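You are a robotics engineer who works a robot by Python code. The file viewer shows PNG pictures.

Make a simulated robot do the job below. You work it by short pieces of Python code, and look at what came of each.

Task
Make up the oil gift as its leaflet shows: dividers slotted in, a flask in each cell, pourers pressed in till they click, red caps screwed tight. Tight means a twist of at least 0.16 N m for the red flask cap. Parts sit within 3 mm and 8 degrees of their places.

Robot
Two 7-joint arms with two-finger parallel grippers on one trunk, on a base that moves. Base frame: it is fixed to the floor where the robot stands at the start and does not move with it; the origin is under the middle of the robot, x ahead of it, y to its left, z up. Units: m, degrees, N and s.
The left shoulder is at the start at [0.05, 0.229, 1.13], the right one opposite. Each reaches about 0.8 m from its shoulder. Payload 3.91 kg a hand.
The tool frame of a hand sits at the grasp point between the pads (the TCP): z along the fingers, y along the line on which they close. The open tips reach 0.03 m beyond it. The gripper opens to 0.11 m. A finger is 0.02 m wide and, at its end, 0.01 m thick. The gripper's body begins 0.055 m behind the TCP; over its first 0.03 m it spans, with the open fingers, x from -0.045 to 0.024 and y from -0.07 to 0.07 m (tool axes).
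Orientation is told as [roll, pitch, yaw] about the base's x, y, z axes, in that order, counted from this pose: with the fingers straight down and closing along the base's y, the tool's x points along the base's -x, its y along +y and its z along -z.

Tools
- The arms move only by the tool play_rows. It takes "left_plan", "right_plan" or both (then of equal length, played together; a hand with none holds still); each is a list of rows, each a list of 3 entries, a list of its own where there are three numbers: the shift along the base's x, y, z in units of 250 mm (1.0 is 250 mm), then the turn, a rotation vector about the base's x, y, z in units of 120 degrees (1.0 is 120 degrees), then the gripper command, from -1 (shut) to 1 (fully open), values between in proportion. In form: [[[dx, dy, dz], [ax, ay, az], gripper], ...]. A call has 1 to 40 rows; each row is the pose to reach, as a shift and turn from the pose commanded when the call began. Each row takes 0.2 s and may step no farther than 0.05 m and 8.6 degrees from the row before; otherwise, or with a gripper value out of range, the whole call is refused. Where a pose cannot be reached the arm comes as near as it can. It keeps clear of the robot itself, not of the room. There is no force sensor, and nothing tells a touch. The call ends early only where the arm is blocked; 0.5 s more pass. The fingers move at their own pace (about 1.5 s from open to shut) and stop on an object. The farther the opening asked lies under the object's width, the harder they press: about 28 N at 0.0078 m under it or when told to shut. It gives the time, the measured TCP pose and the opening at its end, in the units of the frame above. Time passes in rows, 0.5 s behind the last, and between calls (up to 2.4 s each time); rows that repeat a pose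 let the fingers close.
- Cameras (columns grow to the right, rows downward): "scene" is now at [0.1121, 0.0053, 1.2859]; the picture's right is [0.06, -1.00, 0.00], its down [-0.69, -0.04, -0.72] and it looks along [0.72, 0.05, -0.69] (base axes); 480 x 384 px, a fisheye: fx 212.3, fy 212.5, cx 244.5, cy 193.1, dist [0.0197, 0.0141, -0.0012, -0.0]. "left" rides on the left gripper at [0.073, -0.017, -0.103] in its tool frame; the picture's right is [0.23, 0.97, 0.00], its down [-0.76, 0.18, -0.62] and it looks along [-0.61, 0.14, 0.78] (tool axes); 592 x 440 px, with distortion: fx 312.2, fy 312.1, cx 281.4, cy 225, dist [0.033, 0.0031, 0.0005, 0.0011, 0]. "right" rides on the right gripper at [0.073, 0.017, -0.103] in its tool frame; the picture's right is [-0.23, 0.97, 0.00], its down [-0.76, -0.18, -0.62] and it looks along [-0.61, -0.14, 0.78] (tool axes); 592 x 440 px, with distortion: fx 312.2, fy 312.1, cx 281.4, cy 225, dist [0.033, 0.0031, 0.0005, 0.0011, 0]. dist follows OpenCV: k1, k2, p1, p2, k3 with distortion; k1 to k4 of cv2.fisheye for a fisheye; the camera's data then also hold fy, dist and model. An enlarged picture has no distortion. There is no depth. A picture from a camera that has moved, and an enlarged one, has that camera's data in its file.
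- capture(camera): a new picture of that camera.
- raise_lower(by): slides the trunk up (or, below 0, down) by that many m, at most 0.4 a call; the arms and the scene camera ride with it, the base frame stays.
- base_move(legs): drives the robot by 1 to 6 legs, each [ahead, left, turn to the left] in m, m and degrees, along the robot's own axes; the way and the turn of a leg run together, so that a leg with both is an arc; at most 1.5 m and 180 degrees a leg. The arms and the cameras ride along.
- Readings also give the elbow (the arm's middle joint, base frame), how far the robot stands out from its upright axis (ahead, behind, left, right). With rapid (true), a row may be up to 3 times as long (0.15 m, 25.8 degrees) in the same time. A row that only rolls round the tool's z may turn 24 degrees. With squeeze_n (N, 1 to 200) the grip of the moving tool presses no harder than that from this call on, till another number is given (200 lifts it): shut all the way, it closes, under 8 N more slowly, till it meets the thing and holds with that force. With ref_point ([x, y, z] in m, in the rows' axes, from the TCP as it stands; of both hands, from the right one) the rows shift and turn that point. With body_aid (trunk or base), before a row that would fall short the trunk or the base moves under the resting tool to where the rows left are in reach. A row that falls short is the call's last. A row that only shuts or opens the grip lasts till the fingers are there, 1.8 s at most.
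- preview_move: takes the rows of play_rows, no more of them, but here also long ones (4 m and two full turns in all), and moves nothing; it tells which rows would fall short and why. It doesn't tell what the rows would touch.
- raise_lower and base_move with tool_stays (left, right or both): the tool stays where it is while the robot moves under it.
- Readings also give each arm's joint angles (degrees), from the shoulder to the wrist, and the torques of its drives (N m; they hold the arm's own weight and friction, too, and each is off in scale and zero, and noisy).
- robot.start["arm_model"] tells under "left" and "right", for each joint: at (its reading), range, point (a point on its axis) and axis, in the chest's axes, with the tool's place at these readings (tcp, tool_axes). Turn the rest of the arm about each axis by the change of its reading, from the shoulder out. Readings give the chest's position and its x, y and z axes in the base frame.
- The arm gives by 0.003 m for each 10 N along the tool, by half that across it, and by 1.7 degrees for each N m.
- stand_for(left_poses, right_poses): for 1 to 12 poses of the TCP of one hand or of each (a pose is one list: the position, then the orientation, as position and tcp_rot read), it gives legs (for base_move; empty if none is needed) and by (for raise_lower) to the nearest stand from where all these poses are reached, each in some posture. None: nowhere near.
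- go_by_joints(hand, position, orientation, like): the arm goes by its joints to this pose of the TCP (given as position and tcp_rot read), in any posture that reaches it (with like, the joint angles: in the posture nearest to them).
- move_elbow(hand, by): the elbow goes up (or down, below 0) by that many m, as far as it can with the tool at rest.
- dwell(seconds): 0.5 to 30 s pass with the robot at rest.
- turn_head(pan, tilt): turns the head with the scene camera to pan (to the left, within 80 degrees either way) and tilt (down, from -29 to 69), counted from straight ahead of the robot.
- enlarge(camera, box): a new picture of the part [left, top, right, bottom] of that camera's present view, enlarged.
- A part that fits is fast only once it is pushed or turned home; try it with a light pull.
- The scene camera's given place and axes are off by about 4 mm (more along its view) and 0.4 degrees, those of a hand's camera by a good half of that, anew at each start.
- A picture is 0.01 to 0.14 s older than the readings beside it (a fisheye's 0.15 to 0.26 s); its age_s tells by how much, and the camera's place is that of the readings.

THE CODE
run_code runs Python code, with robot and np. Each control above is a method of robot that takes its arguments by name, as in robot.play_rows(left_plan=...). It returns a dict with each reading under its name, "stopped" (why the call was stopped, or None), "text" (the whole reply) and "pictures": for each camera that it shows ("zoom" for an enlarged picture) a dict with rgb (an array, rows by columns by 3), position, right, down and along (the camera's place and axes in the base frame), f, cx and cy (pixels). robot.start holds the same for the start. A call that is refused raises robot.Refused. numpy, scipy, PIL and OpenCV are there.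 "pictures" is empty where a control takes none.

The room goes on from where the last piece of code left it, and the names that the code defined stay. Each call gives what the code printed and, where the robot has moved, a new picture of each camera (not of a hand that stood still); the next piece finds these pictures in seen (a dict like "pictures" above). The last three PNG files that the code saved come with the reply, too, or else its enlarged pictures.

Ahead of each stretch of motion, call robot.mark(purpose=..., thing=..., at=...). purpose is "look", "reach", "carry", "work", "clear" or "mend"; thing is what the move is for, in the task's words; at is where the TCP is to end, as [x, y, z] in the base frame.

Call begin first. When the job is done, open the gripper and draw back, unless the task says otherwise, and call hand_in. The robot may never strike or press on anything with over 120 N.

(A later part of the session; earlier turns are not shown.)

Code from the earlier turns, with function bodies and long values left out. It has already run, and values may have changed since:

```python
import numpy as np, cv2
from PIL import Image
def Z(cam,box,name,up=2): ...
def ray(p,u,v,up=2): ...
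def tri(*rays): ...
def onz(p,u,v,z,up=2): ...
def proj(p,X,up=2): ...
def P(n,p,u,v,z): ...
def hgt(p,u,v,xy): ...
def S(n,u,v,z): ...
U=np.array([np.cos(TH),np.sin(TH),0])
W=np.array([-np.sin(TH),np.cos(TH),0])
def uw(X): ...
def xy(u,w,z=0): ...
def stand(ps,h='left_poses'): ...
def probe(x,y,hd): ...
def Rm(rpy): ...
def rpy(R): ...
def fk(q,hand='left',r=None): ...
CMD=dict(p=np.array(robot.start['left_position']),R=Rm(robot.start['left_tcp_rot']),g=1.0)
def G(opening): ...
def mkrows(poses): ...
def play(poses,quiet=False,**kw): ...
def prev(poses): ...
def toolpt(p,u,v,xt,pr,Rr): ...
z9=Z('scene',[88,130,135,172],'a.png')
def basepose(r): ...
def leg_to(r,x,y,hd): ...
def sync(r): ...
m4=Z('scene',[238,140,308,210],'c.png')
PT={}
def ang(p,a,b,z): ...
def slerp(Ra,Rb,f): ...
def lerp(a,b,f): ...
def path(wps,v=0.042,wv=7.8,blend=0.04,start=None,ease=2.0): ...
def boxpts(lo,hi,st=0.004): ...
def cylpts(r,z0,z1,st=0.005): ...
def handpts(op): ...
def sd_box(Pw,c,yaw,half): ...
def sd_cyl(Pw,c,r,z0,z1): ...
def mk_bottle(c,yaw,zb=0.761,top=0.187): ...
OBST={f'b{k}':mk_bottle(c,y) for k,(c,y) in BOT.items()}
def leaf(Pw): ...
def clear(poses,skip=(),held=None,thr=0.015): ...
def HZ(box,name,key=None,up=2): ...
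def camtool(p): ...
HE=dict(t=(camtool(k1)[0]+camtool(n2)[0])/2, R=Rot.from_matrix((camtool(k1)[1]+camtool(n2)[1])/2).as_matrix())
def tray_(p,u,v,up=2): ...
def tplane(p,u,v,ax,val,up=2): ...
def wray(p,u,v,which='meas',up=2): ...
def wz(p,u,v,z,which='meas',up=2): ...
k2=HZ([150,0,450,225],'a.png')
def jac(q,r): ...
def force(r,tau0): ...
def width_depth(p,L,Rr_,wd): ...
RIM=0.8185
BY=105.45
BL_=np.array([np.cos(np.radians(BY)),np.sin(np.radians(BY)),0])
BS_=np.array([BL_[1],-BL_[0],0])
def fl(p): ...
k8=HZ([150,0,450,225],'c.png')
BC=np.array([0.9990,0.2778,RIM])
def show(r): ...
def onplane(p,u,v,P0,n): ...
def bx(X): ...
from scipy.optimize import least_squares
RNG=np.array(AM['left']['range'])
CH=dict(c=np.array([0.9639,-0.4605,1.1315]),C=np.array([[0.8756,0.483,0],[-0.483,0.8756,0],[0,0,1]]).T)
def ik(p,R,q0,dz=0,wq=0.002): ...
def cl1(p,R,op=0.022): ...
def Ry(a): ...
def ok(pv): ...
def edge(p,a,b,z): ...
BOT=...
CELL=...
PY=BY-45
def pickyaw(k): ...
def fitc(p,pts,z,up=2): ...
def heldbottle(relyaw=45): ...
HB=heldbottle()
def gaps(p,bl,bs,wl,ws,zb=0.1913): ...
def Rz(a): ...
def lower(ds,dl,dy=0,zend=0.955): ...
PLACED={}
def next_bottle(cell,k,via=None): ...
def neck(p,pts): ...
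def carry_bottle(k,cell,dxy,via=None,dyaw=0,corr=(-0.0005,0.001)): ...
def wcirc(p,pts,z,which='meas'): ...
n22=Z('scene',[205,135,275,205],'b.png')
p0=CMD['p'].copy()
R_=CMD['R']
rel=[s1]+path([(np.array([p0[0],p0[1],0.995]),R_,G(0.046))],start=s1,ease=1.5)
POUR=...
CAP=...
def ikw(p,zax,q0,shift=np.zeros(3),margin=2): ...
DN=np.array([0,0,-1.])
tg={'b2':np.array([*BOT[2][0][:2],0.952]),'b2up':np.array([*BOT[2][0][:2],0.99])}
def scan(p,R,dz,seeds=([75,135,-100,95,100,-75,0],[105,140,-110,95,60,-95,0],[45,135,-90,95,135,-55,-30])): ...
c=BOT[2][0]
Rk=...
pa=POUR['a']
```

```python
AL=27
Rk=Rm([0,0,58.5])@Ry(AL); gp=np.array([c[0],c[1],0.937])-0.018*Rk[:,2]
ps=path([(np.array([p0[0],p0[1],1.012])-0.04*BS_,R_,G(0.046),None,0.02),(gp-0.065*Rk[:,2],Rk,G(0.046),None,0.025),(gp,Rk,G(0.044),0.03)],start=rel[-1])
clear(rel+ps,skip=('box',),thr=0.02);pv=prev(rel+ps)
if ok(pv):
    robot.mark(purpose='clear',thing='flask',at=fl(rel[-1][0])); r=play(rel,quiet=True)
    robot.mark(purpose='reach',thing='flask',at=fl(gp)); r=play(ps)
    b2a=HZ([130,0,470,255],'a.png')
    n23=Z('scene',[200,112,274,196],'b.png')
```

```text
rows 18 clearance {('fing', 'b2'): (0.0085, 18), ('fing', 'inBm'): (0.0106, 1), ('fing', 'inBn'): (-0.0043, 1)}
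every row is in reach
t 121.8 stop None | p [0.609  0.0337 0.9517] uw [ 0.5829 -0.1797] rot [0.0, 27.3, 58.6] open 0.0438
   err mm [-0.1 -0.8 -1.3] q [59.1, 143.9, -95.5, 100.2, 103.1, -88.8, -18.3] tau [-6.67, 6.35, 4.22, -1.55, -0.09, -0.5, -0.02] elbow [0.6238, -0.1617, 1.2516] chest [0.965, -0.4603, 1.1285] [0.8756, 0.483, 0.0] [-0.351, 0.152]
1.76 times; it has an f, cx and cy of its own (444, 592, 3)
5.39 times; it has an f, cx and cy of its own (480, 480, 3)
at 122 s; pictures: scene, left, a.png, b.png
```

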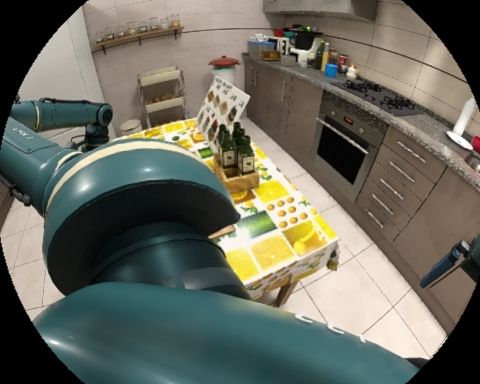

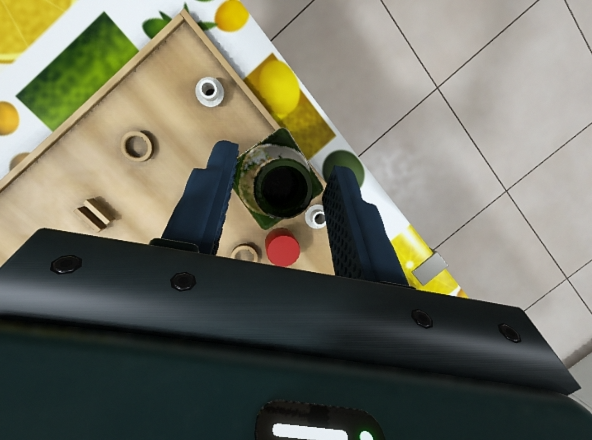

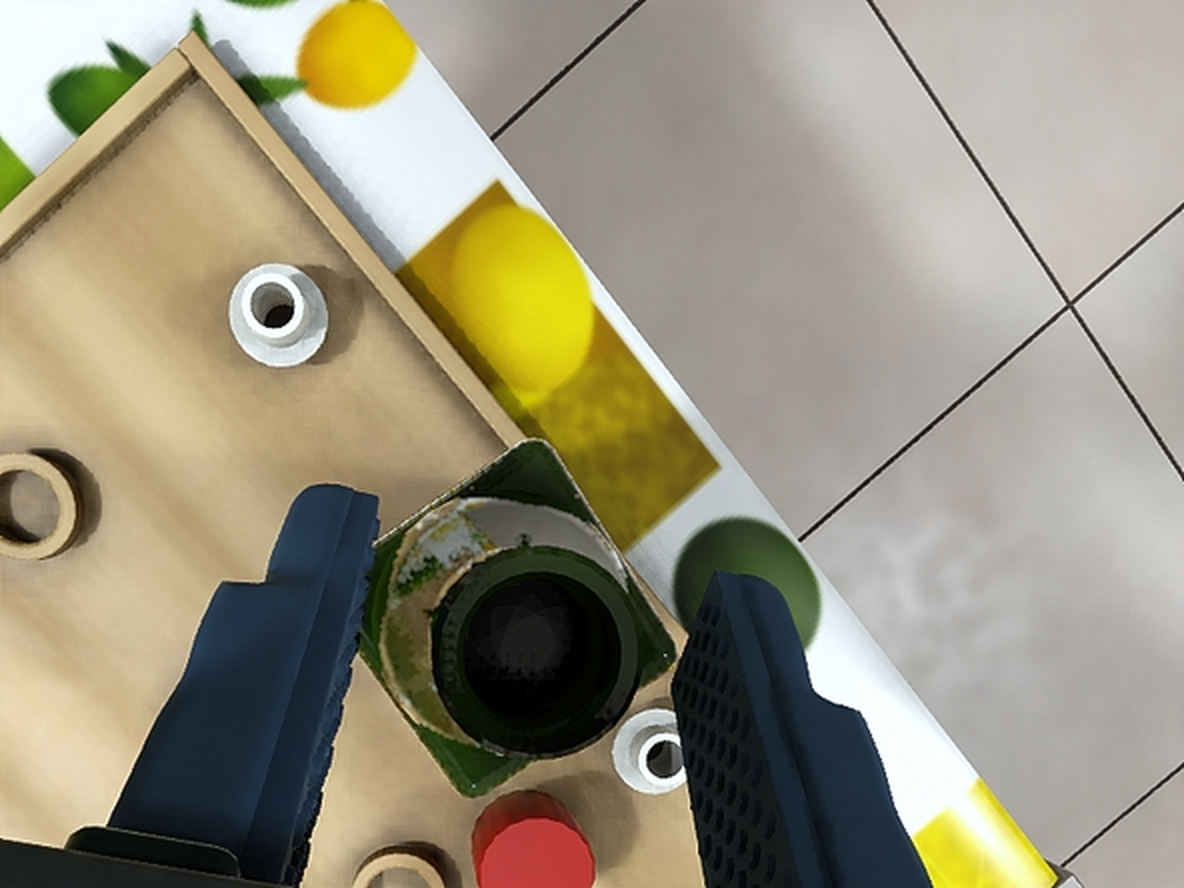

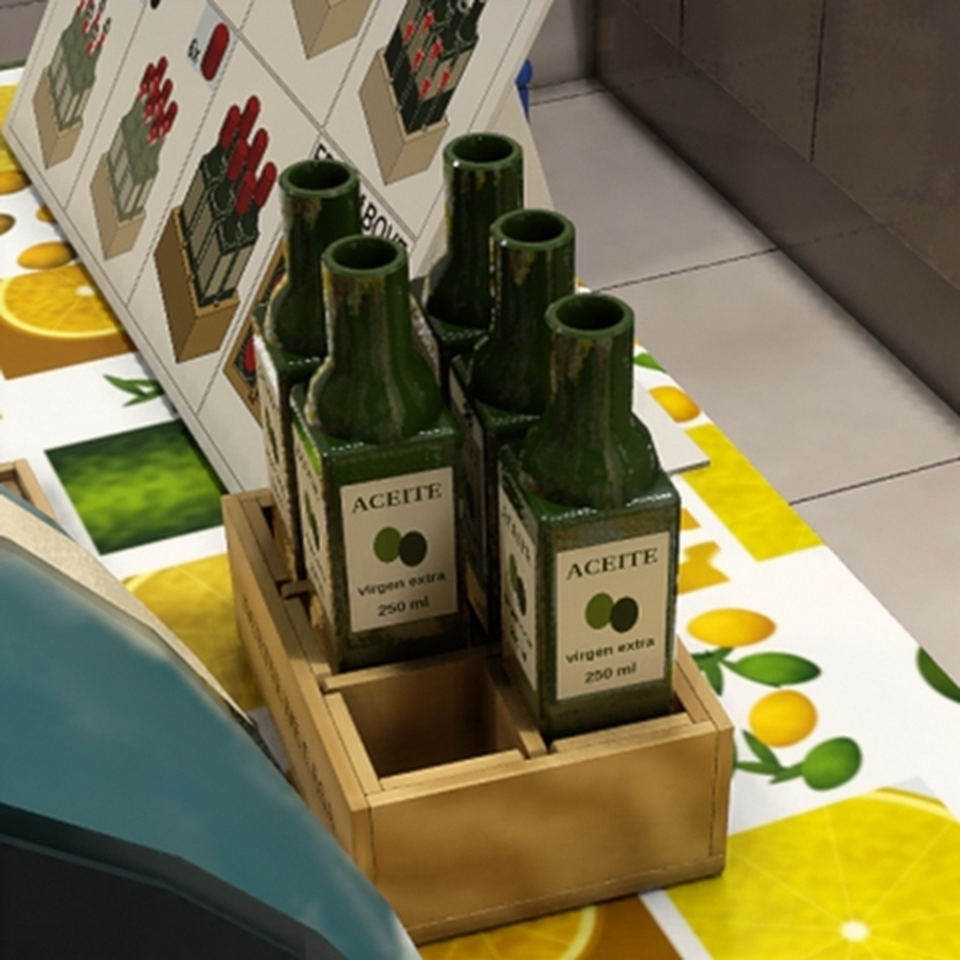

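```python
cn,rad=wcirc(b2a,[(431,650),(638,650),(535,546),(535,757),(461,577),(609,725)],0.9478); P_,R_=b2a['meas']
print(cn,rad,'model',c,'tool',R_.T@(cn-P_))
sh=[wz(b2a,*q,0.892) for q in ((536,436),(678,661),(471,799))]; print(sh,(sh[0]+sh[2])/2,[np.degrees(np.arctan2(*(sh[i]-sh[j])[1::-1]))%90 for i,j in ((0,1),(1,2))])
print('pa',wz(b2a,274,305,.785),POUR['a'])
dy=(R_.T@(cn-P_))[1]; print('dy',dy)
offs=cn-P_-dy*R_[:,1]; offs[2]=0
loc=HB@Rm([0,0,58.5]).T+np.array([cn[0],cn[1],0.952])-dy*R_[:,1]
HB2=(loc-P_)@R_
st=(CMD['p']+dy*CMD['R'][:,1],CMD['R'],-1.0)
byaw=np.mean([np.degrees(np.arctan2(*(sh[i]-sh[j])[1::-1]))%90 for i,j in ((0,1),(1,2))]); dY=(BY-180)-byaw; print('turn',dY)
Rc=Rz(dY)@CMD['R']; cp=CELL['Fn']-0.0008*BS_+0.001*BL_-Rz(dY)@offs
fn=OBST.pop('b2')
ps=path([(st[0]+[0,0,0.045],CMD['R'],-1,0.03,0.015),(xy(0.75,-0.17,1.03),Rz(dY*0.45)@CMD['R'],-1,0.035,0.05),(np.array([cp[0],cp[1],1.04])-0.03*BL_-0.04*BS_,Rc,-1,0.035,0.03),(np.array([cp[0],cp[1],1.04]),Rc,-1,0.025,0.012),(np.array([cp[0],cp[1],1.023]),Rc,-1,0.02)],ease=2.5,start=st)
clear([st]+ps,held=HB2,thr=0.025);pv=prev([st]+ps+path([(np.array([cp[0],cp[1],0.955]),Rc,-1)],start=ps[-1]))
print('lowest z of bottle along path',[round(float((HB2@R.T+p)[:,2].min()),3) for p,R,g in ps])
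```

```text
[0.6058 0.0261 0.9478] 0.01242 model [0.6048 0.0275 0.    ] tool [ 0.0054 -0.0012  0.0072]
[array([ 0.5899, -0.0002,  0.892 ]), array([0.5791, 0.0428, 0.892 ]), array([0.6207, 0.0528, 0.892 ])] [0.6053 0.0263 0.892 ] [np.float64(14.11184286227207), np.float64(13.590723373104424)]
pa [ 0.626  -0.0561  0.785 ] [ 0.6269 -0.055   0.785 ]
dy -0.001232451860720315
turn -88.40128311768825
rows 19 clearance {('held', 'box'): (0.0136, 19), ('held', 'inBm'): (0.0141, 18), ('held', 'inFm'): (0.0094, 19), ('held', 'inBn'): (0.01, 18)}
every row is in reach
lowest z of bottle along path [0.768, 0.786, 0.809, 0.816, 0.822, 0.828, 0.834, 0.838, 0.841, 0.843, 0.844, 0.846, 0.847, 0.849, 0.849, 0.847, 0.836, 0.832]
at 122 s; pictures: scene
```

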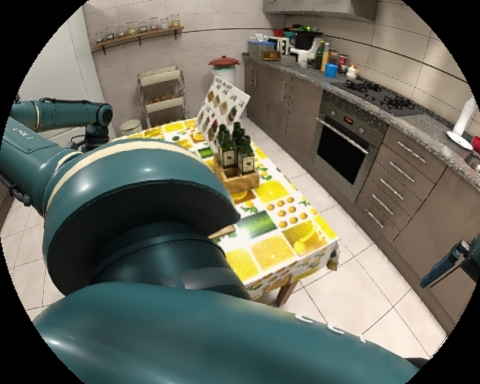

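```python
robot.mark(purpose='reach',thing='flask',at=fl(st[0]))
r=play([(st[0],st[1],G(0.036)),st])
assert 0.022<r['left_opening']<0.028
robot.mark(purpose='carry',thing='flask',at=fl([cp[0],cp[1],0.956])); r=play(ps)
b2b=HZ([180,70,400,235],'a.png')
n24=Z('scene',[205,135,275,205],'b.png')
```

```text
t 122.7 stop None | p [0.6102 0.0341 0.9521] uw [ 0.5841 -0.1797] rot [0.1, 27.3, 58.6] open 0.0255
   err mm [ 0.1  0.2 -0.9] q [59.0, 143.9, -95.4, 100.6, 103.1, -88.8, -18.0] tau [-6.58, 5.47, 3.9, -1.87, 0.16, -0.56, -0.11] elbow [0.623, -0.1654, 1.2503] chest [0.965, -0.4603, 1.1285] [0.8756, 0.4831, 0.0] [-0.351, 0.152]
t 127.3 stop None | p [0.9948 0.2181 1.0239] uw [ 1.0087 -0.1406] rot [-0.2, 27.1, -29.8] open 0.0255
   err mm [2.4 0.6 0.9] q [-15.8, 114.2, 4.7, 92.7, 91.6, -93.9, -52.6] tau [7.96, 12.52, 5.58, -2.3, -0.64, -0.67, -0.04] elbow [0.8099, 0.0369, 1.2478] chest [0.9638, -0.461, 1.1319] [0.8756, 0.483, -0.0002] [-0.351, 0.152]
2.70 times; it has an f, cx and cy of its own (444, 592, 3)
6.64 times; it has an f, cx and cy of its own (480, 480, 3)
at 127 s; pictures: scene, left, a.png, b.png
```

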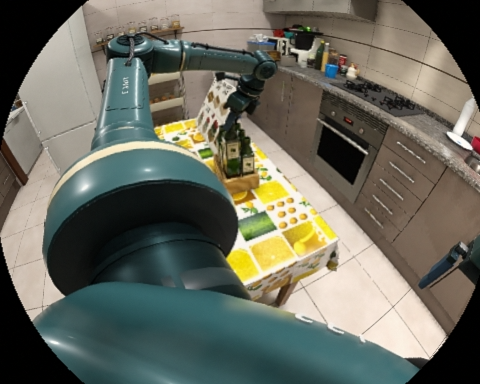

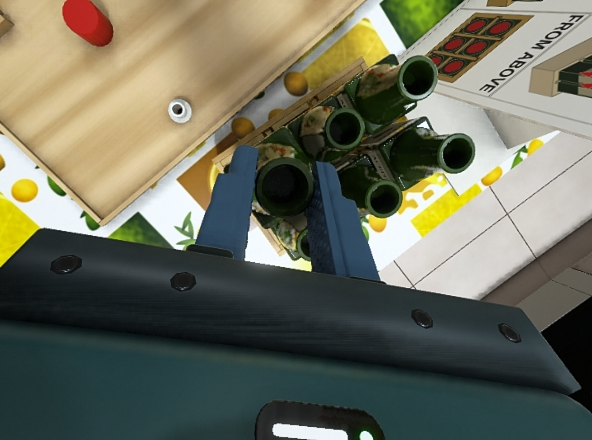

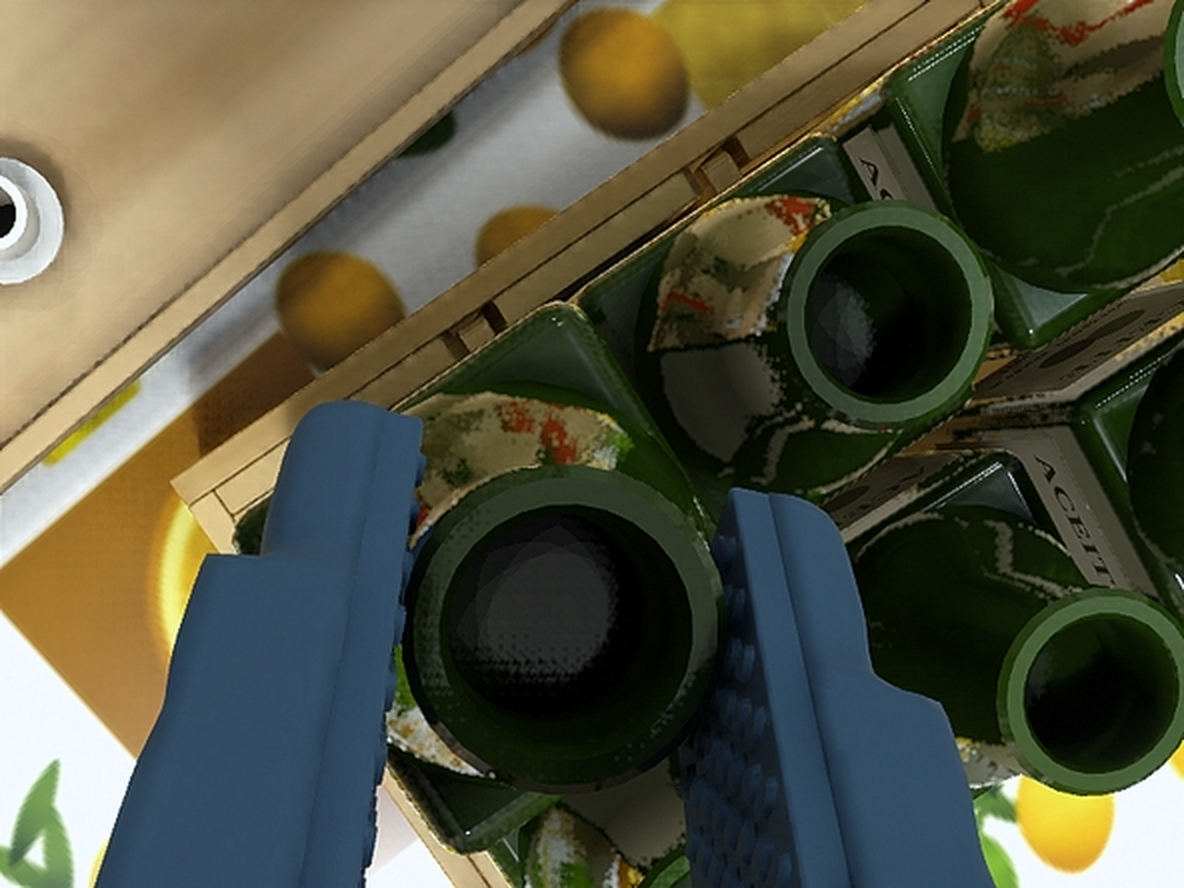

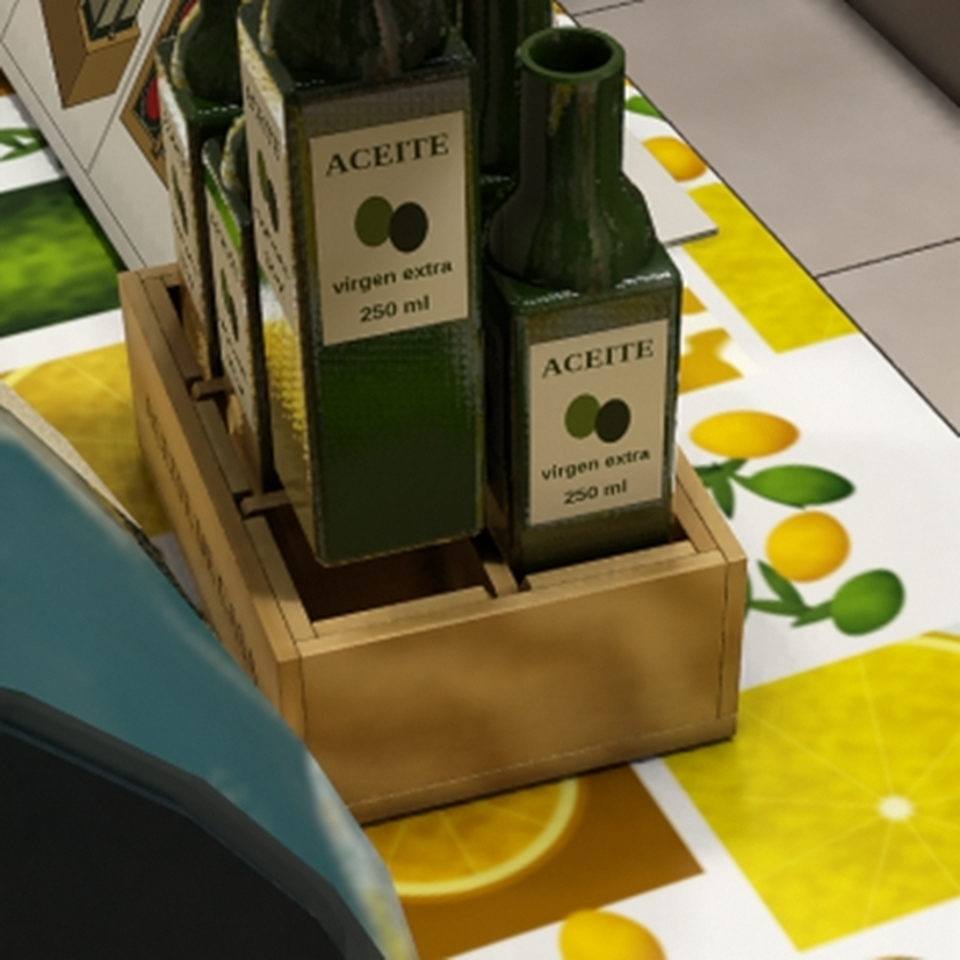

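```python
zB=r['left_position'][2]-0.191
print('b2 bottom',bx(onz(n24,322,569,zB)),bx(onz(n24,487,537,zB)),'cell',bx(onz(n24,314,624,RIM)),bx(onz(n24,484,587,RIM)))
print('b1 bottom',bx(onz(n22,524,517,0.8322)),bx(onz(n22,681,486,0.8322)),'cell',bx(onz(n22,523,569,RIM)),bx(onz(n22,692,533,RIM)))
cn,rad=wcirc(b2b,[(441,635),(692,635),(567,505),(567,765)],zB+0.1868);print('neck',bx(cn),rad)
print('shoulder',[bx(wz(b2b,*q,zB+0.131)) for q in ((566,300),(455,855),(233,530))])
print('box',[bx(wz(b2b,*q,RIM)) for q in ((171,484),(216,490),(865,3),(932,0),(500,888))])
for n,pts in dict(Fm=[(803,314),(976,314),(889,223),(889,404)],Bm=[(1024,692),(1180,692),(1102,611),(1102,772)]).items():
    cn,rad=wcirc(b2b,pts,0.9516);print(n,bx(cn),rad)
print({k:bx(v[0]) for k,v in PLACED.items()})
```

```text
b2 bottom [-0.0506 -0.0739  0.8329] [-0.007  -0.0751  0.8329] cell [-0.0545 -0.0774  0.8185] [-0.0087 -0.0773  0.8185]
b1 bottom [ 0.0036 -0.0734  0.8322] [ 0.0465 -0.0742  0.8322] cell [ 0.0019 -0.0774  0.8185] [ 0.0488 -0.0775  0.8185]
neck [-0.026  -0.0508  1.0197] 0.0099
shoulder [array([-0.048 , -0.0291,  0.9639]), array([-0.0047, -0.0725,  0.9639]), array([-0.0478, -0.0721,  0.9639])]
box [array([-0.0637, -0.0891,  0.8185]), array([-0.0582, -0.0828,  0.8185]), array([-0.0648,  0.0682,  0.8185]), array([-0.0584,  0.0793,  0.8185]), array([ 0.0372, -0.0816,  0.8185])]
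Fm [-0.0266  0.0035  0.9516] 0.01014
Bm [0.0261 0.0031 0.9516] 0.00995
{'Bf': array([0.027 , 0.0565, 0.9563]), 'Ff': array([-0.0279,  0.0561,  0.9551]), 'Bm': array([0.0236, 0.0019, 0.9569]), 'Fm': array([-0.0276,  0.0046,  0.9568]), 'Bn': array([ 0.0261, -0.0493,  0.9554])}
at 127 s; pictures: none, as the robot has not moved
```

```python
r=lower(-0.0017,-0.0002,0,zend=0.9535)
b2c=HZ([180,20,500,260],'a.png')
n25=Z('scene',[200,112,274,196],'b.png')
```

```text
t 129.2 stop None | p [0.9917 0.2185 0.9561] uw [ 1.0059 -0.1391] rot [-0.2, 27.3, -29.8] open 0.0255
   err mm [0.9 1.6 2.6] q [-24.7, 111.3, 5.1, 94.0, 87.9, -86.4, -48.0] tau [5.39, 10.29, 4.2, -1.29, -0.08, 0.08, -0.05] elbow [0.8158, 0.0496, 1.229] chest [0.964, -0.4608, 1.1319] [0.8756, 0.4831, 0.0003] [-0.351, 0.152]
force [ 1.5  0.2 -8.3]
1.87 times; it has an f, cx and cy of its own (444, 592, 3)
5.39 times; it has an f, cx and cy of its own (480, 480, 3)
at 129 s; pictures: scene, left, a.png, b.png
```

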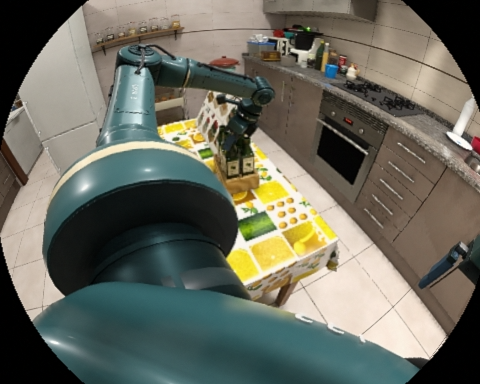

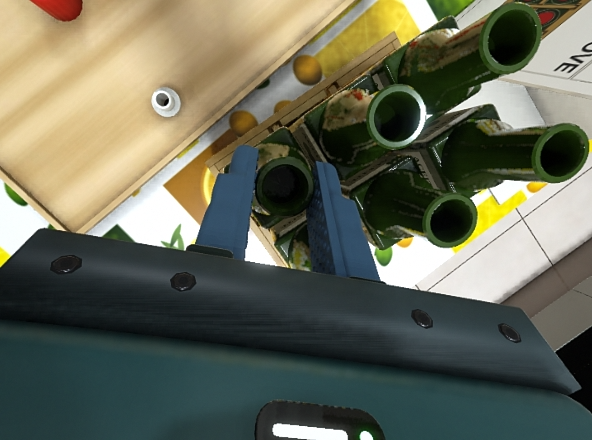

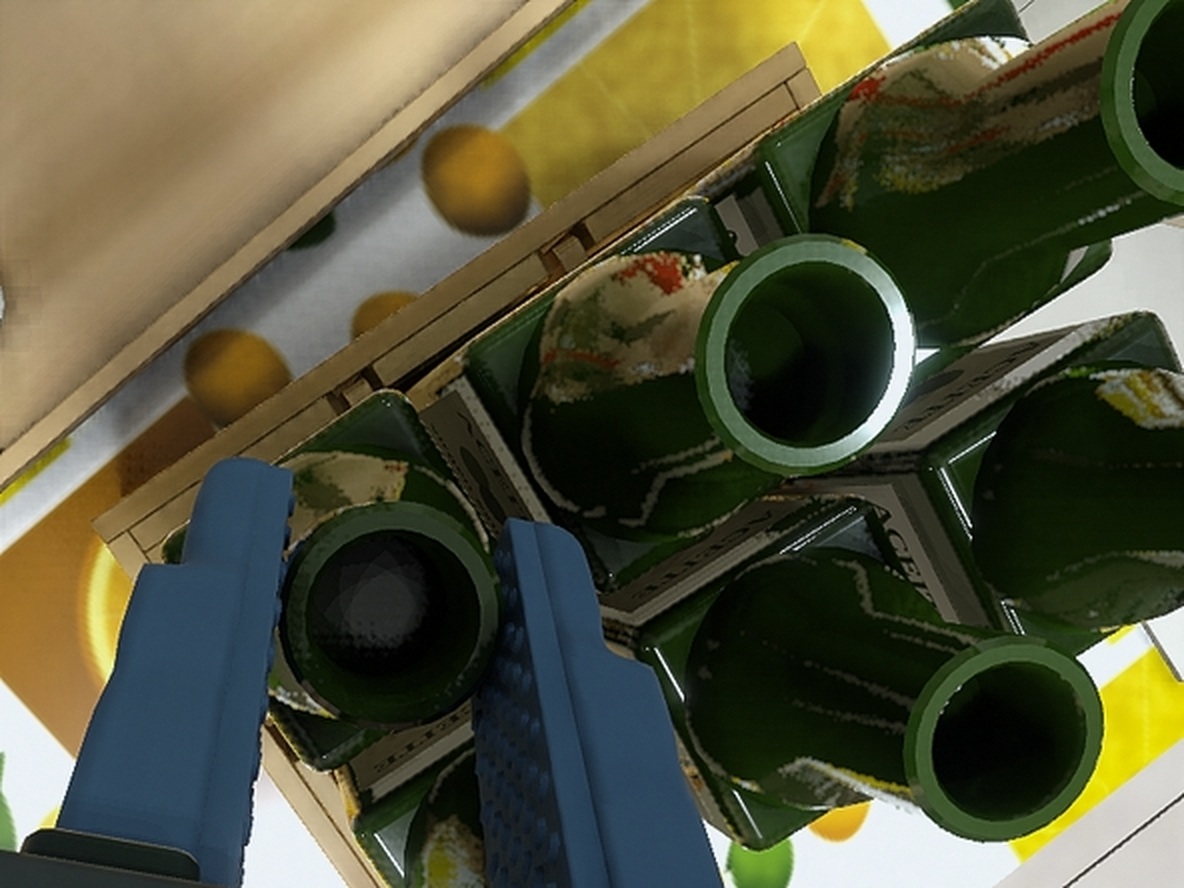

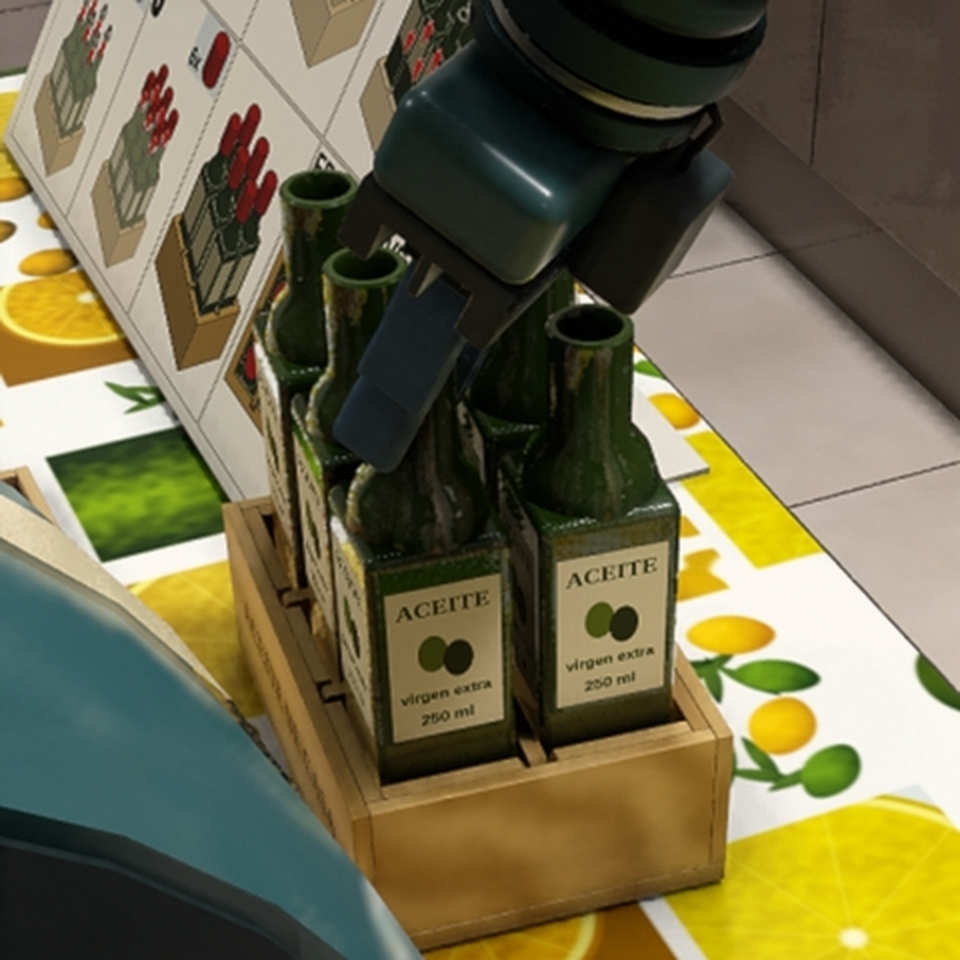

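```python
def hw(p,u,v,xy_,hand=True):
    o,d=(wray if hand else ray)(p,u,v); t=((xy_[:2]-o[:2])@d[:2])/(d[:2]@d[:2]); return o+t*d
X=PT['pa']
for n,(v,uL,uR) in dict(top=(535,285,339),flange=(567,267,354),base=(602,278,336)).items():
    c=hw(m4,(uL+uR)/2,v,X,False); print(n,c[2],np.linalg.norm(onz(m4,uL,v,c[2])-onz(m4,uR,v,c[2])))
for z in (0.783,0.785,0.787): print(z,wcirc(k8,[(165,708),(277,708),(221,660),(221,756)],z), wcirc(k2,[(1083,370),(1135,431),(1184,292),(1110,317)],z))
for z in (0.772,0.774,0.776): print(z,wcirc(k8,[(151,655),(325,668),(238,586),(300,605),(175,605),(290,730)],z))
Image.fromarray(m4['rgb'][240:330,110:200]).resize((900,900),Image.BICUBIC).save('a.png')
Image.fromarray(z9['rgb'][140:205,170:235]).resize((650,650),Image.BICUBIC).save('b.png')
b2d=HZ([300,0,592,260],'c.png')
```

```text
top 0.7838377856030424 0.015166567440644752
flange 0.7720311196790796 0.024691267847823325
base 0.7587816520133686 0.016653376113006393
0.783 (array([0.7087, 0.0734, 0.783 ]), 0.00761) (array([0.6268, 0.2155, 0.783 ]), 0.00741)
0.785 (array([0.7085, 0.0747, 0.785 ]), 0.00751) (array([0.6279, 0.2156, 0.785 ]), 0.00731)
0.787 (array([0.7083, 0.076 , 0.787 ]), 0.0074) (array([0.629 , 0.2156, 0.787 ]), 0.00721)
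0.772 (array([0.7088, 0.0747, 0.772 ]), 0.01233)
0.774 (array([0.7086, 0.0759, 0.774 ]), 0.01218)
0.776 (array([0.7084, 0.0771, 0.776 ]), 0.01202)
1.73 times; it has an f, cx and cy of its own (444, 592, 3)
at 129 s; pictures: a.png, b.png, c.png
```

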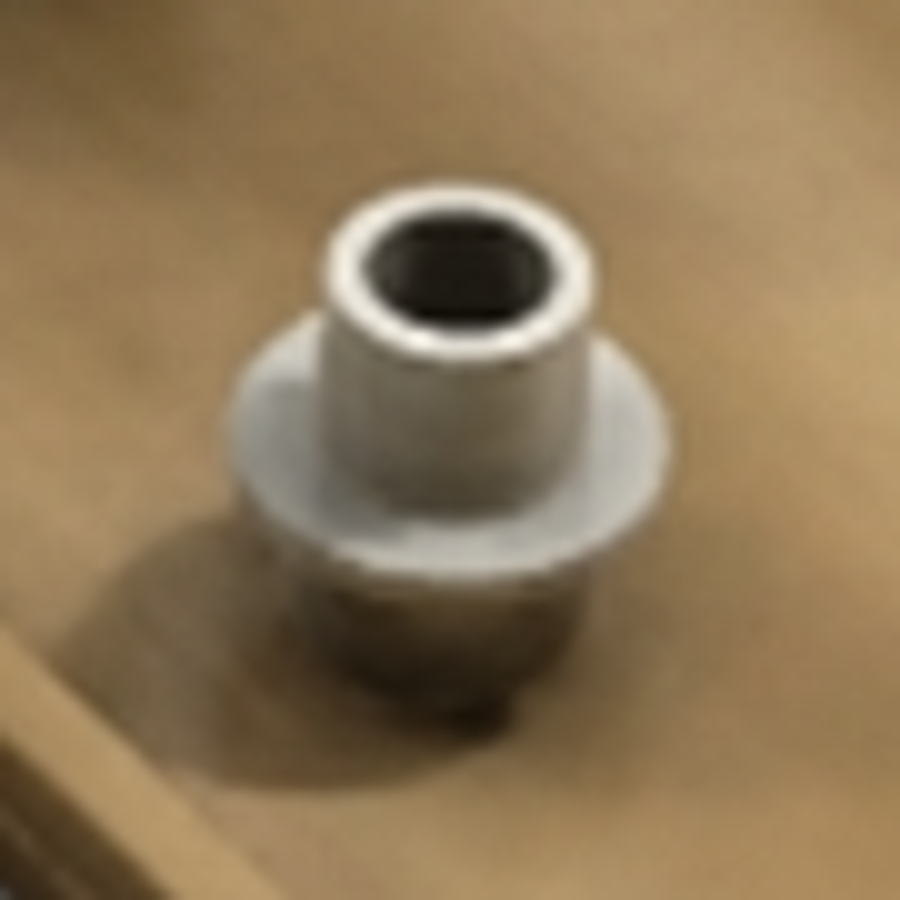

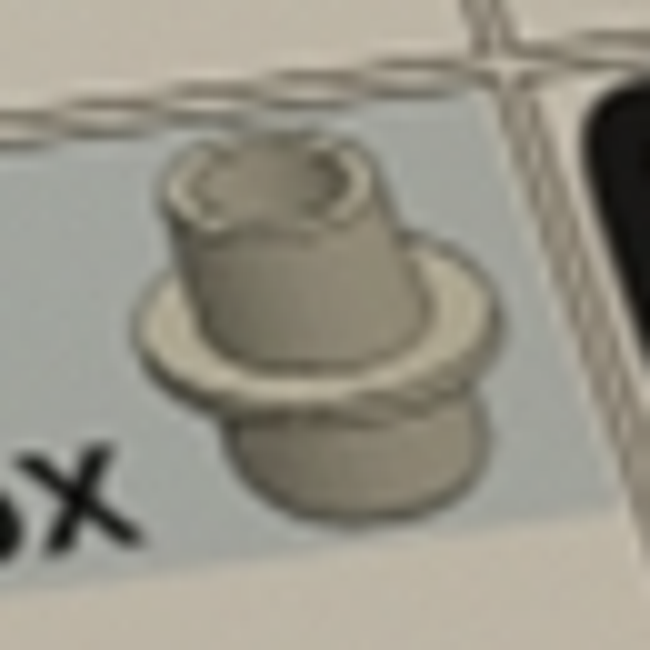

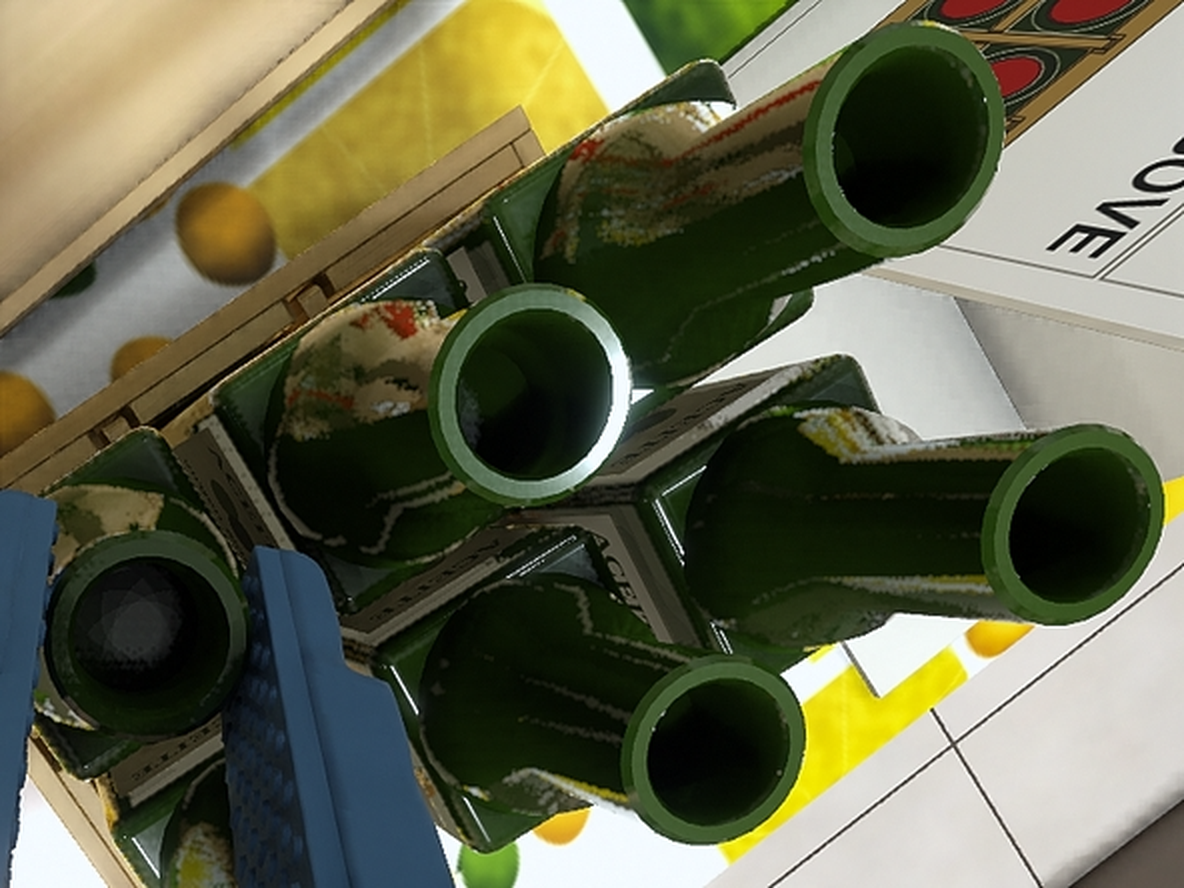

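```python
ZN=0.9516
NECK={}
for n,pts in dict(Fn=[(77,640),(226,640),(150,558),(150,714)],Fm=[(456,395),(612,395),(534,307),(534,480)],Bm=[(647,752),(785,752),(716,682),(716,821)],Ff=[(833,143),(988,135),(912,51),(905,229)],Bf=[(1009,530),(1150,520),(1085,446),(1072,604)]).items():
    cn,rad=wcirc(b2d,pts,ZN);print(n,bx(cn),rad); NECK[n]=cn
NECK['Bn']=np.array([*PLACED['Bn'][0][:2],ZN])
OBST['inFn']=mk_bottle(CELL['Fn'],BY,0.7648)
ZP=0.8055
p0=CMD['p'].copy();R_=CMD['R']
s1=(p0+[0,0,0.002],R_,G(0.042))
rel=[s1]+path([(p0+[0,0,0.012]-0.04*R_[:,2],R_,G(0.042))],start=s1,ease=1.5)
c=POUR['d'];Rk=Rm([0,0,PY])
ps=path([(np.array([p0[0],p0[1],1.02])-0.02*BS_,Rm([0,0,-15])@Ry(18),G(0.04),None,0.02),(np.array([c[0],c[1],1.0])-0.01*U,Rm([0,0,35]),G(0.036),None,0.05),(np.array([c[0],c[1],0.86]),Rk,G(0.034),None,0.01),(np.array([c[0],c[1],ZP]),Rk,G(0.034),0.025)],start=rel[-1])
clear(rel+ps,thr=0.025);pv=prev(rel+ps)
if ok(pv):
    robot.mark(purpose='clear',thing='flask',at=fl(rel[-1][0])); r=play(rel,quiet=True)
    robot.mark(purpose='reach',thing='pourer',at=fl(ps[-1][0])); r=play(ps)
    pda=HZ([210,90,370,210],'a.png')
    n26=Z('scene',[200,112,274,196],'b.png')
```

```text
Fn [-0.0292 -0.0491  0.9516] 0.00924
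Fm [-0.0276  0.005   0.9516] 0.00981
Bm [0.0248 0.0043 0.9516] 0.00947
Ff [-0.0277  0.0579  0.9516] 0.00972
Bf [0.0263 0.0592 0.9516] 0.00999
rows 21 clearance {('fing', 'inFm'): (0.0089, 1), ('fing', 'inBn'): (0.0073, 1), ('fing', 'inFn'): (-0.0042, 1)}
every row is in reach
t 134.7 stop None | p [0.8976 0.1553 0.8046] uw [ 0.8957 -0.1658] rot [0.0, 0.2, 60.4] open 0.0345
   err mm [-0.9  0.2 -0.9] q [28.1, 106.7, -71.0, 101.8, 99.2, -47.0, 26.0] tau [1.45, 11.48, 3.71, -0.63, 0.06, 0.0, -0.11] elbow [0.7268, 0.0154, 1.1986] chest [0.9641, -0.4605, 1.1321] [0.8756, 0.483, 0.0] [-0.351, 0.152]
3.71 times; it has an f, cx and cy of its own (444, 592, 3)
5.39 times; it has an f, cx and cy of its own (480, 480, 3)
at 135 s; pictures: scene, left, a.png, b.png
```

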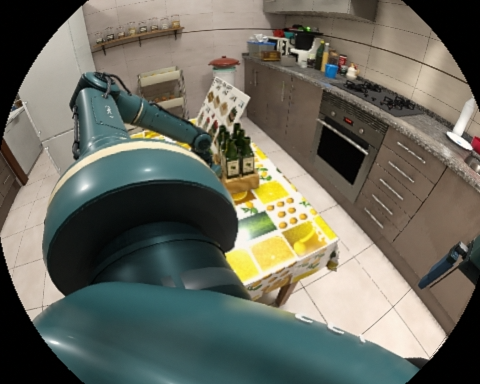

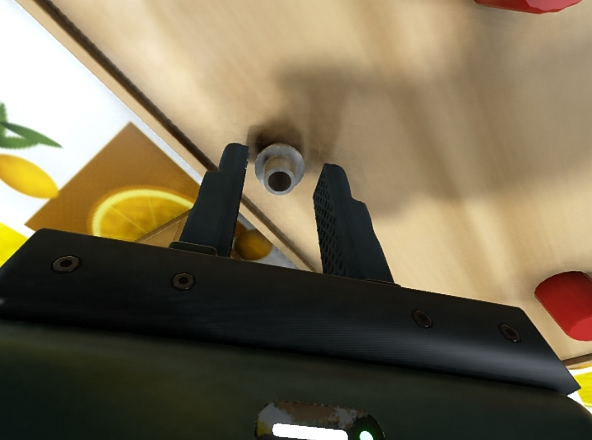

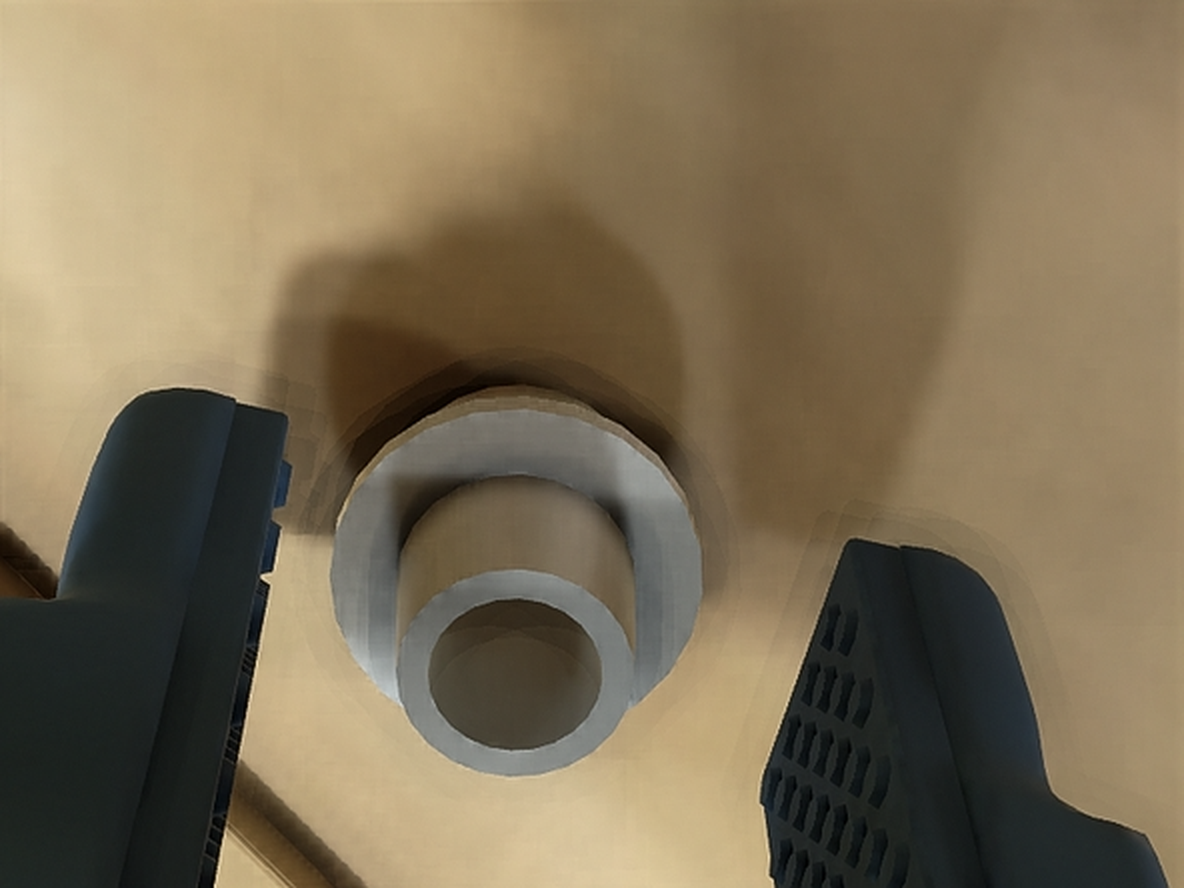

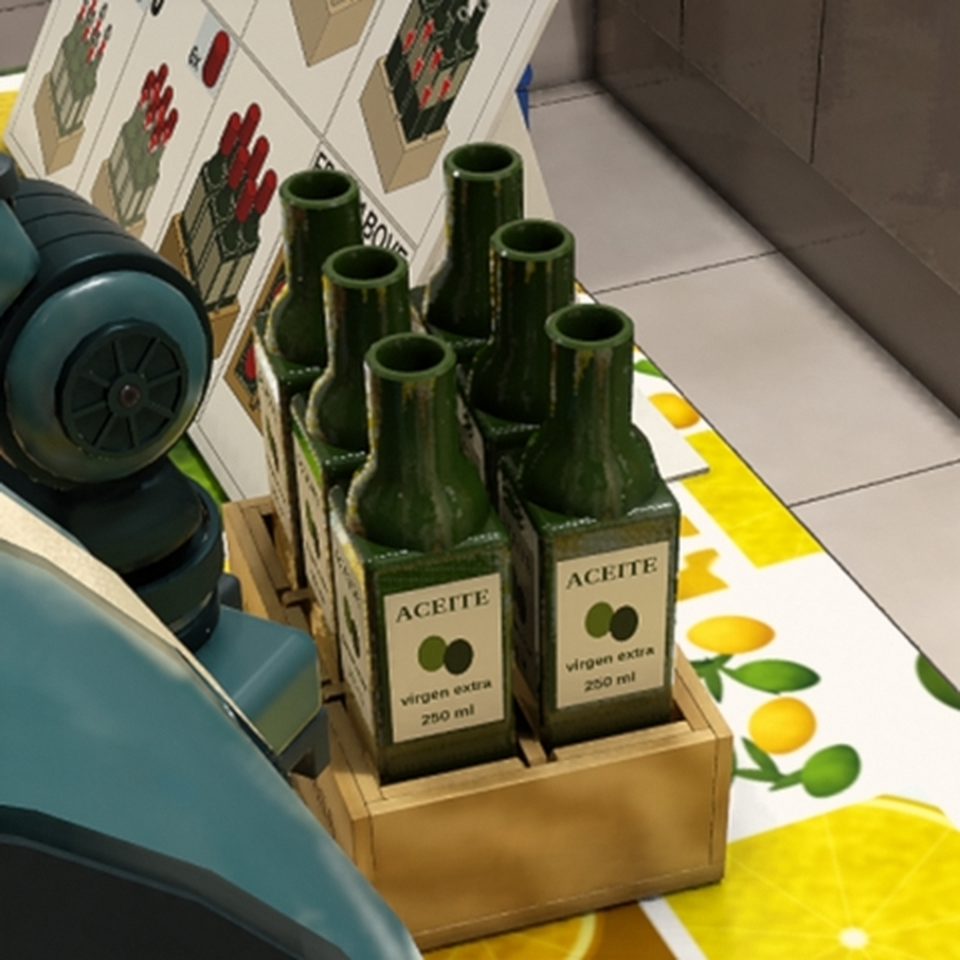

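```python
from scipy.ndimage import map_coordinates, gaussian_filter
from scipy.optimize import minimize
def tproj(p,X):
    c=(np.atleast_2d(X)-HE['t'])@HE['R']; return np.stack([p['cx']+p['f']*c[:,0]/c[:,2],p['cy']+p['f']*c[:,1]/c[:,2]],1)
def ring(c,r,angs): a=np.radians(angs); return np.stack([c[0]+r*np.cos(a),c[1]+r*np.sin(a),np.full(len(a),c[2])],1)
def edge_score(p,img,c,r,angs,d=0.00025,cap=25):
    A=tproj(p,ring(c,r-d,angs));B=tproj(p,ring(c,r+d,angs))
    g=np.sqrt(sum((map_coordinates(ch,[A[:,1],A[:,0]],order=1,mode='nearest')-map_coordinates(ch,[B[:,1],B[:,0]],order=1,mode='nearest'))**2 for ch in img))
    return np.mean(cap*np.tanh(g/cap))
def autofit(p,rings,c0,span=0.005,freez=False,step=0.0004):
    """rings: list of (dz, r, angles); returns centre in the tool frame"""
    img=[gaussian_filter(p['rgb'][:,:,i].astype(float),1.0) for i in range(3)]
    sc=lambda c:sum(edge_score(p,img,np.array(c)+[0,0,dz],r,an) for dz,r,an in rings)/len(rings)
    gs=np.arange(-span,span+1e-9,step)
    best=max(((sc([c0[0]+a,c0[1]+b,c0[2]]),a,b) for a in gs for b in gs))
    c=np.array([c0[0]+best[1],c0[1]+best[2],c0[2]])
    dirv=(c-HE['t'])/(c-HE['t'])[2]
    f=(lambda v:c+np.array([v[0],v[1],0])*1e-3+dirv*v[2]*3e-3) if freez else (lambda v:c+np.array([v[0],v[1],0])*1e-3)
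    n=3 if freez else 2
    s=minimize(lambda v:-sc(f(v)),np.zeros(n),method='Nelder-Mead',options=dict(initial_simplex=np.vstack([np.zeros(n),0.25*np.eye(n)]),xatol=0.01,fatol=0.005))
    return f(s.x),round(float(-s.fun),1)
def draw(p,items,name,up=2):
    im=cv2.resize(p['rgb'],None,fx=up,fy=up,interpolation=cv2.INTER_CUBIC).copy()
    for c,r,an,col in items:
        for q in tproj(p,ring(c,r,an)): cv2.circle(im,tuple(int(round((v+0.5)*up-0.5)) for v in q),2,col,-1)
    Image.fromarray(im).save(name)
for z in (0.0196,): print(fitc(pda,[(398,672),(634,672),(516,570),(516,775)],z),fitc(pda,[(429,674),(601,674),(515,599),(515,749)],z))
for z in (0.0296,0.0316,0.0336): print(fitc(pda,[(331,575),(702,565),(516,410),(352,655),(682,645)],z))
ALL=np.arange(0,360,6.)
c,s=autofit(pda,[(0,0.0075,ALL),(0,0.0055,ALL)],[0,0,0.0196],freez=True);print(c,s)
```

```text
(array([ 0.0013, -0.0018,  0.0196]), 0.00724, 0.0) (array([ 0.0012, -0.0019,  0.0196]), 0.00529, 1e-05)
(array([ 0.0021, -0.0021,  0.0296]), 0.01195, 0.00011)
(array([ 0.0011, -0.0019,  0.0316]), 0.01213, 0.00011)
(array([ 0.    , -0.0016,  0.0336]), 0.01231, 0.00012)
[-0.0007 -0.0015  0.0229] 23.7
at 135 s; pictures: none, as the robot has not moved
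```

```python
RS,RF,RI=0.00724,0.01213,0.00529
HP=np.vstack([cylpts(.0075,.019,.031,0.003),cylpts(.0122,.031,.033,0.003),cylpts(.009,.033,.0435,0.003)])
ZH=1.004
def carry_small(thing,cell,dxy,held,zh,yaw,op0,oprange,corr=(0,0),zc=1.025,dz=0):
    p0=CMD['p']+CMD['R']@np.array([dxy[0],dxy[1],0])+[0,0,dz]; R_=CMD['R']; st=(p0,R_,-1.0)
    c=NECK[cell]+corr[0]*BS_+corr[1]*BL_; Rc=Rm([0,0,yaw])
    d=np.array([c[0]-p0[0],c[1]-p0[1],0]); L=np.linalg.norm(d)
    app=BC-0.125*BS_+np.clip((c-BC)@BL_,-0.055,0.055)*BL_
    wp=[(p0+[0,0,0.05],R_,-1,0.035,0.02)]
    if (app-p0)@BS_>0.03: wp+=[(np.array([app[0],app[1],zc]),slerp(R_,Rc,0.8),-1,None,0.05)]
    else: wp+=[(np.array([p0[0],p0[1],zc]),slerp(R_,Rc,0.6),-1,None,0.035)]
    wp+=[(np.array([c[0],c[1],zc]),Rc,-1,0.035,0.012),(np.array([c[0],c[1],zh]),Rc,-1,0.02)]
    ps=path(wp,start=st)
    clear([st]+ps,held=held,thr=0.015);pv=prev([st]+ps)
    if not ok(pv): return
    robot.mark(purpose='reach',thing=thing,at=fl(p0))
    r=play(([(p0,R_,G(op0))] if np.linalg.norm(dxy)+abs(dz)>0 else [])+[st])
    if r['stopped'] or not oprange[0]<r['left_opening']<oprange[1]: return r
    robot.mark(purpose='carry',thing=thing,at=fl([c[0],c[1],zh-0.02])); return play(ps)
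r=carry_small('pourer','Bf',(0.001,-0.0018),HP,ZH,PY,0.028,(0.012,0.017),corr=(0,-0.002))
pdb=HZ([210,90,370,210],'a.png')
n27=Z('scene',[215,105,259,149],'b.png')
```

```text
rows 16 clearance {('held', 'inBf'): (0.0087, 16)}
every row is in reach
t 135.6 stop None | p [0.9003 0.1548 0.8057] uw [ 0.8981 -0.1672] rot [0.0, 0.2, 60.2] open 0.0139
   err mm [0.7 1.5 0.2] q [28.0, 106.6, -70.8, 102.1, 98.8, -47.2, 26.5] tau [1.91, 11.53, 3.62, -0.7, 0.08, -0.08, -0.08] elbow [0.7256, 0.0148, 1.1971] chest [0.9641, -0.4606, 1.1321] [0.8756, 0.483, 0.0] [-0.351, 0.152]
t 139.2 stop None | p [1.0106 0.3404 1.0041] uw [ 1.0659 -0.0314] rot [0.0, 0.2, 60.2] open 0.0139
   err mm [1.5 0.5 0.1] q [-53.1, 121.1, 18.2, 37.3, 132.0, -83.5, -4.5] tau [9.3, 8.58, 1.86, -3.33, -0.01, 0.01, -0.04] elbow [0.8973, 0.0632, 1.212] chest [0.9644, -0.4609, 1.1313] [0.8756, 0.483, 0.0] [-0.351, 0.152]
3.71 times; it has an f, cx and cy of its own (444, 592, 3)
8.43 times; it has an f, cx and cy of its own (480, 480, 3)
at 139 s; pictures: scene, left, a.png, b.png
```

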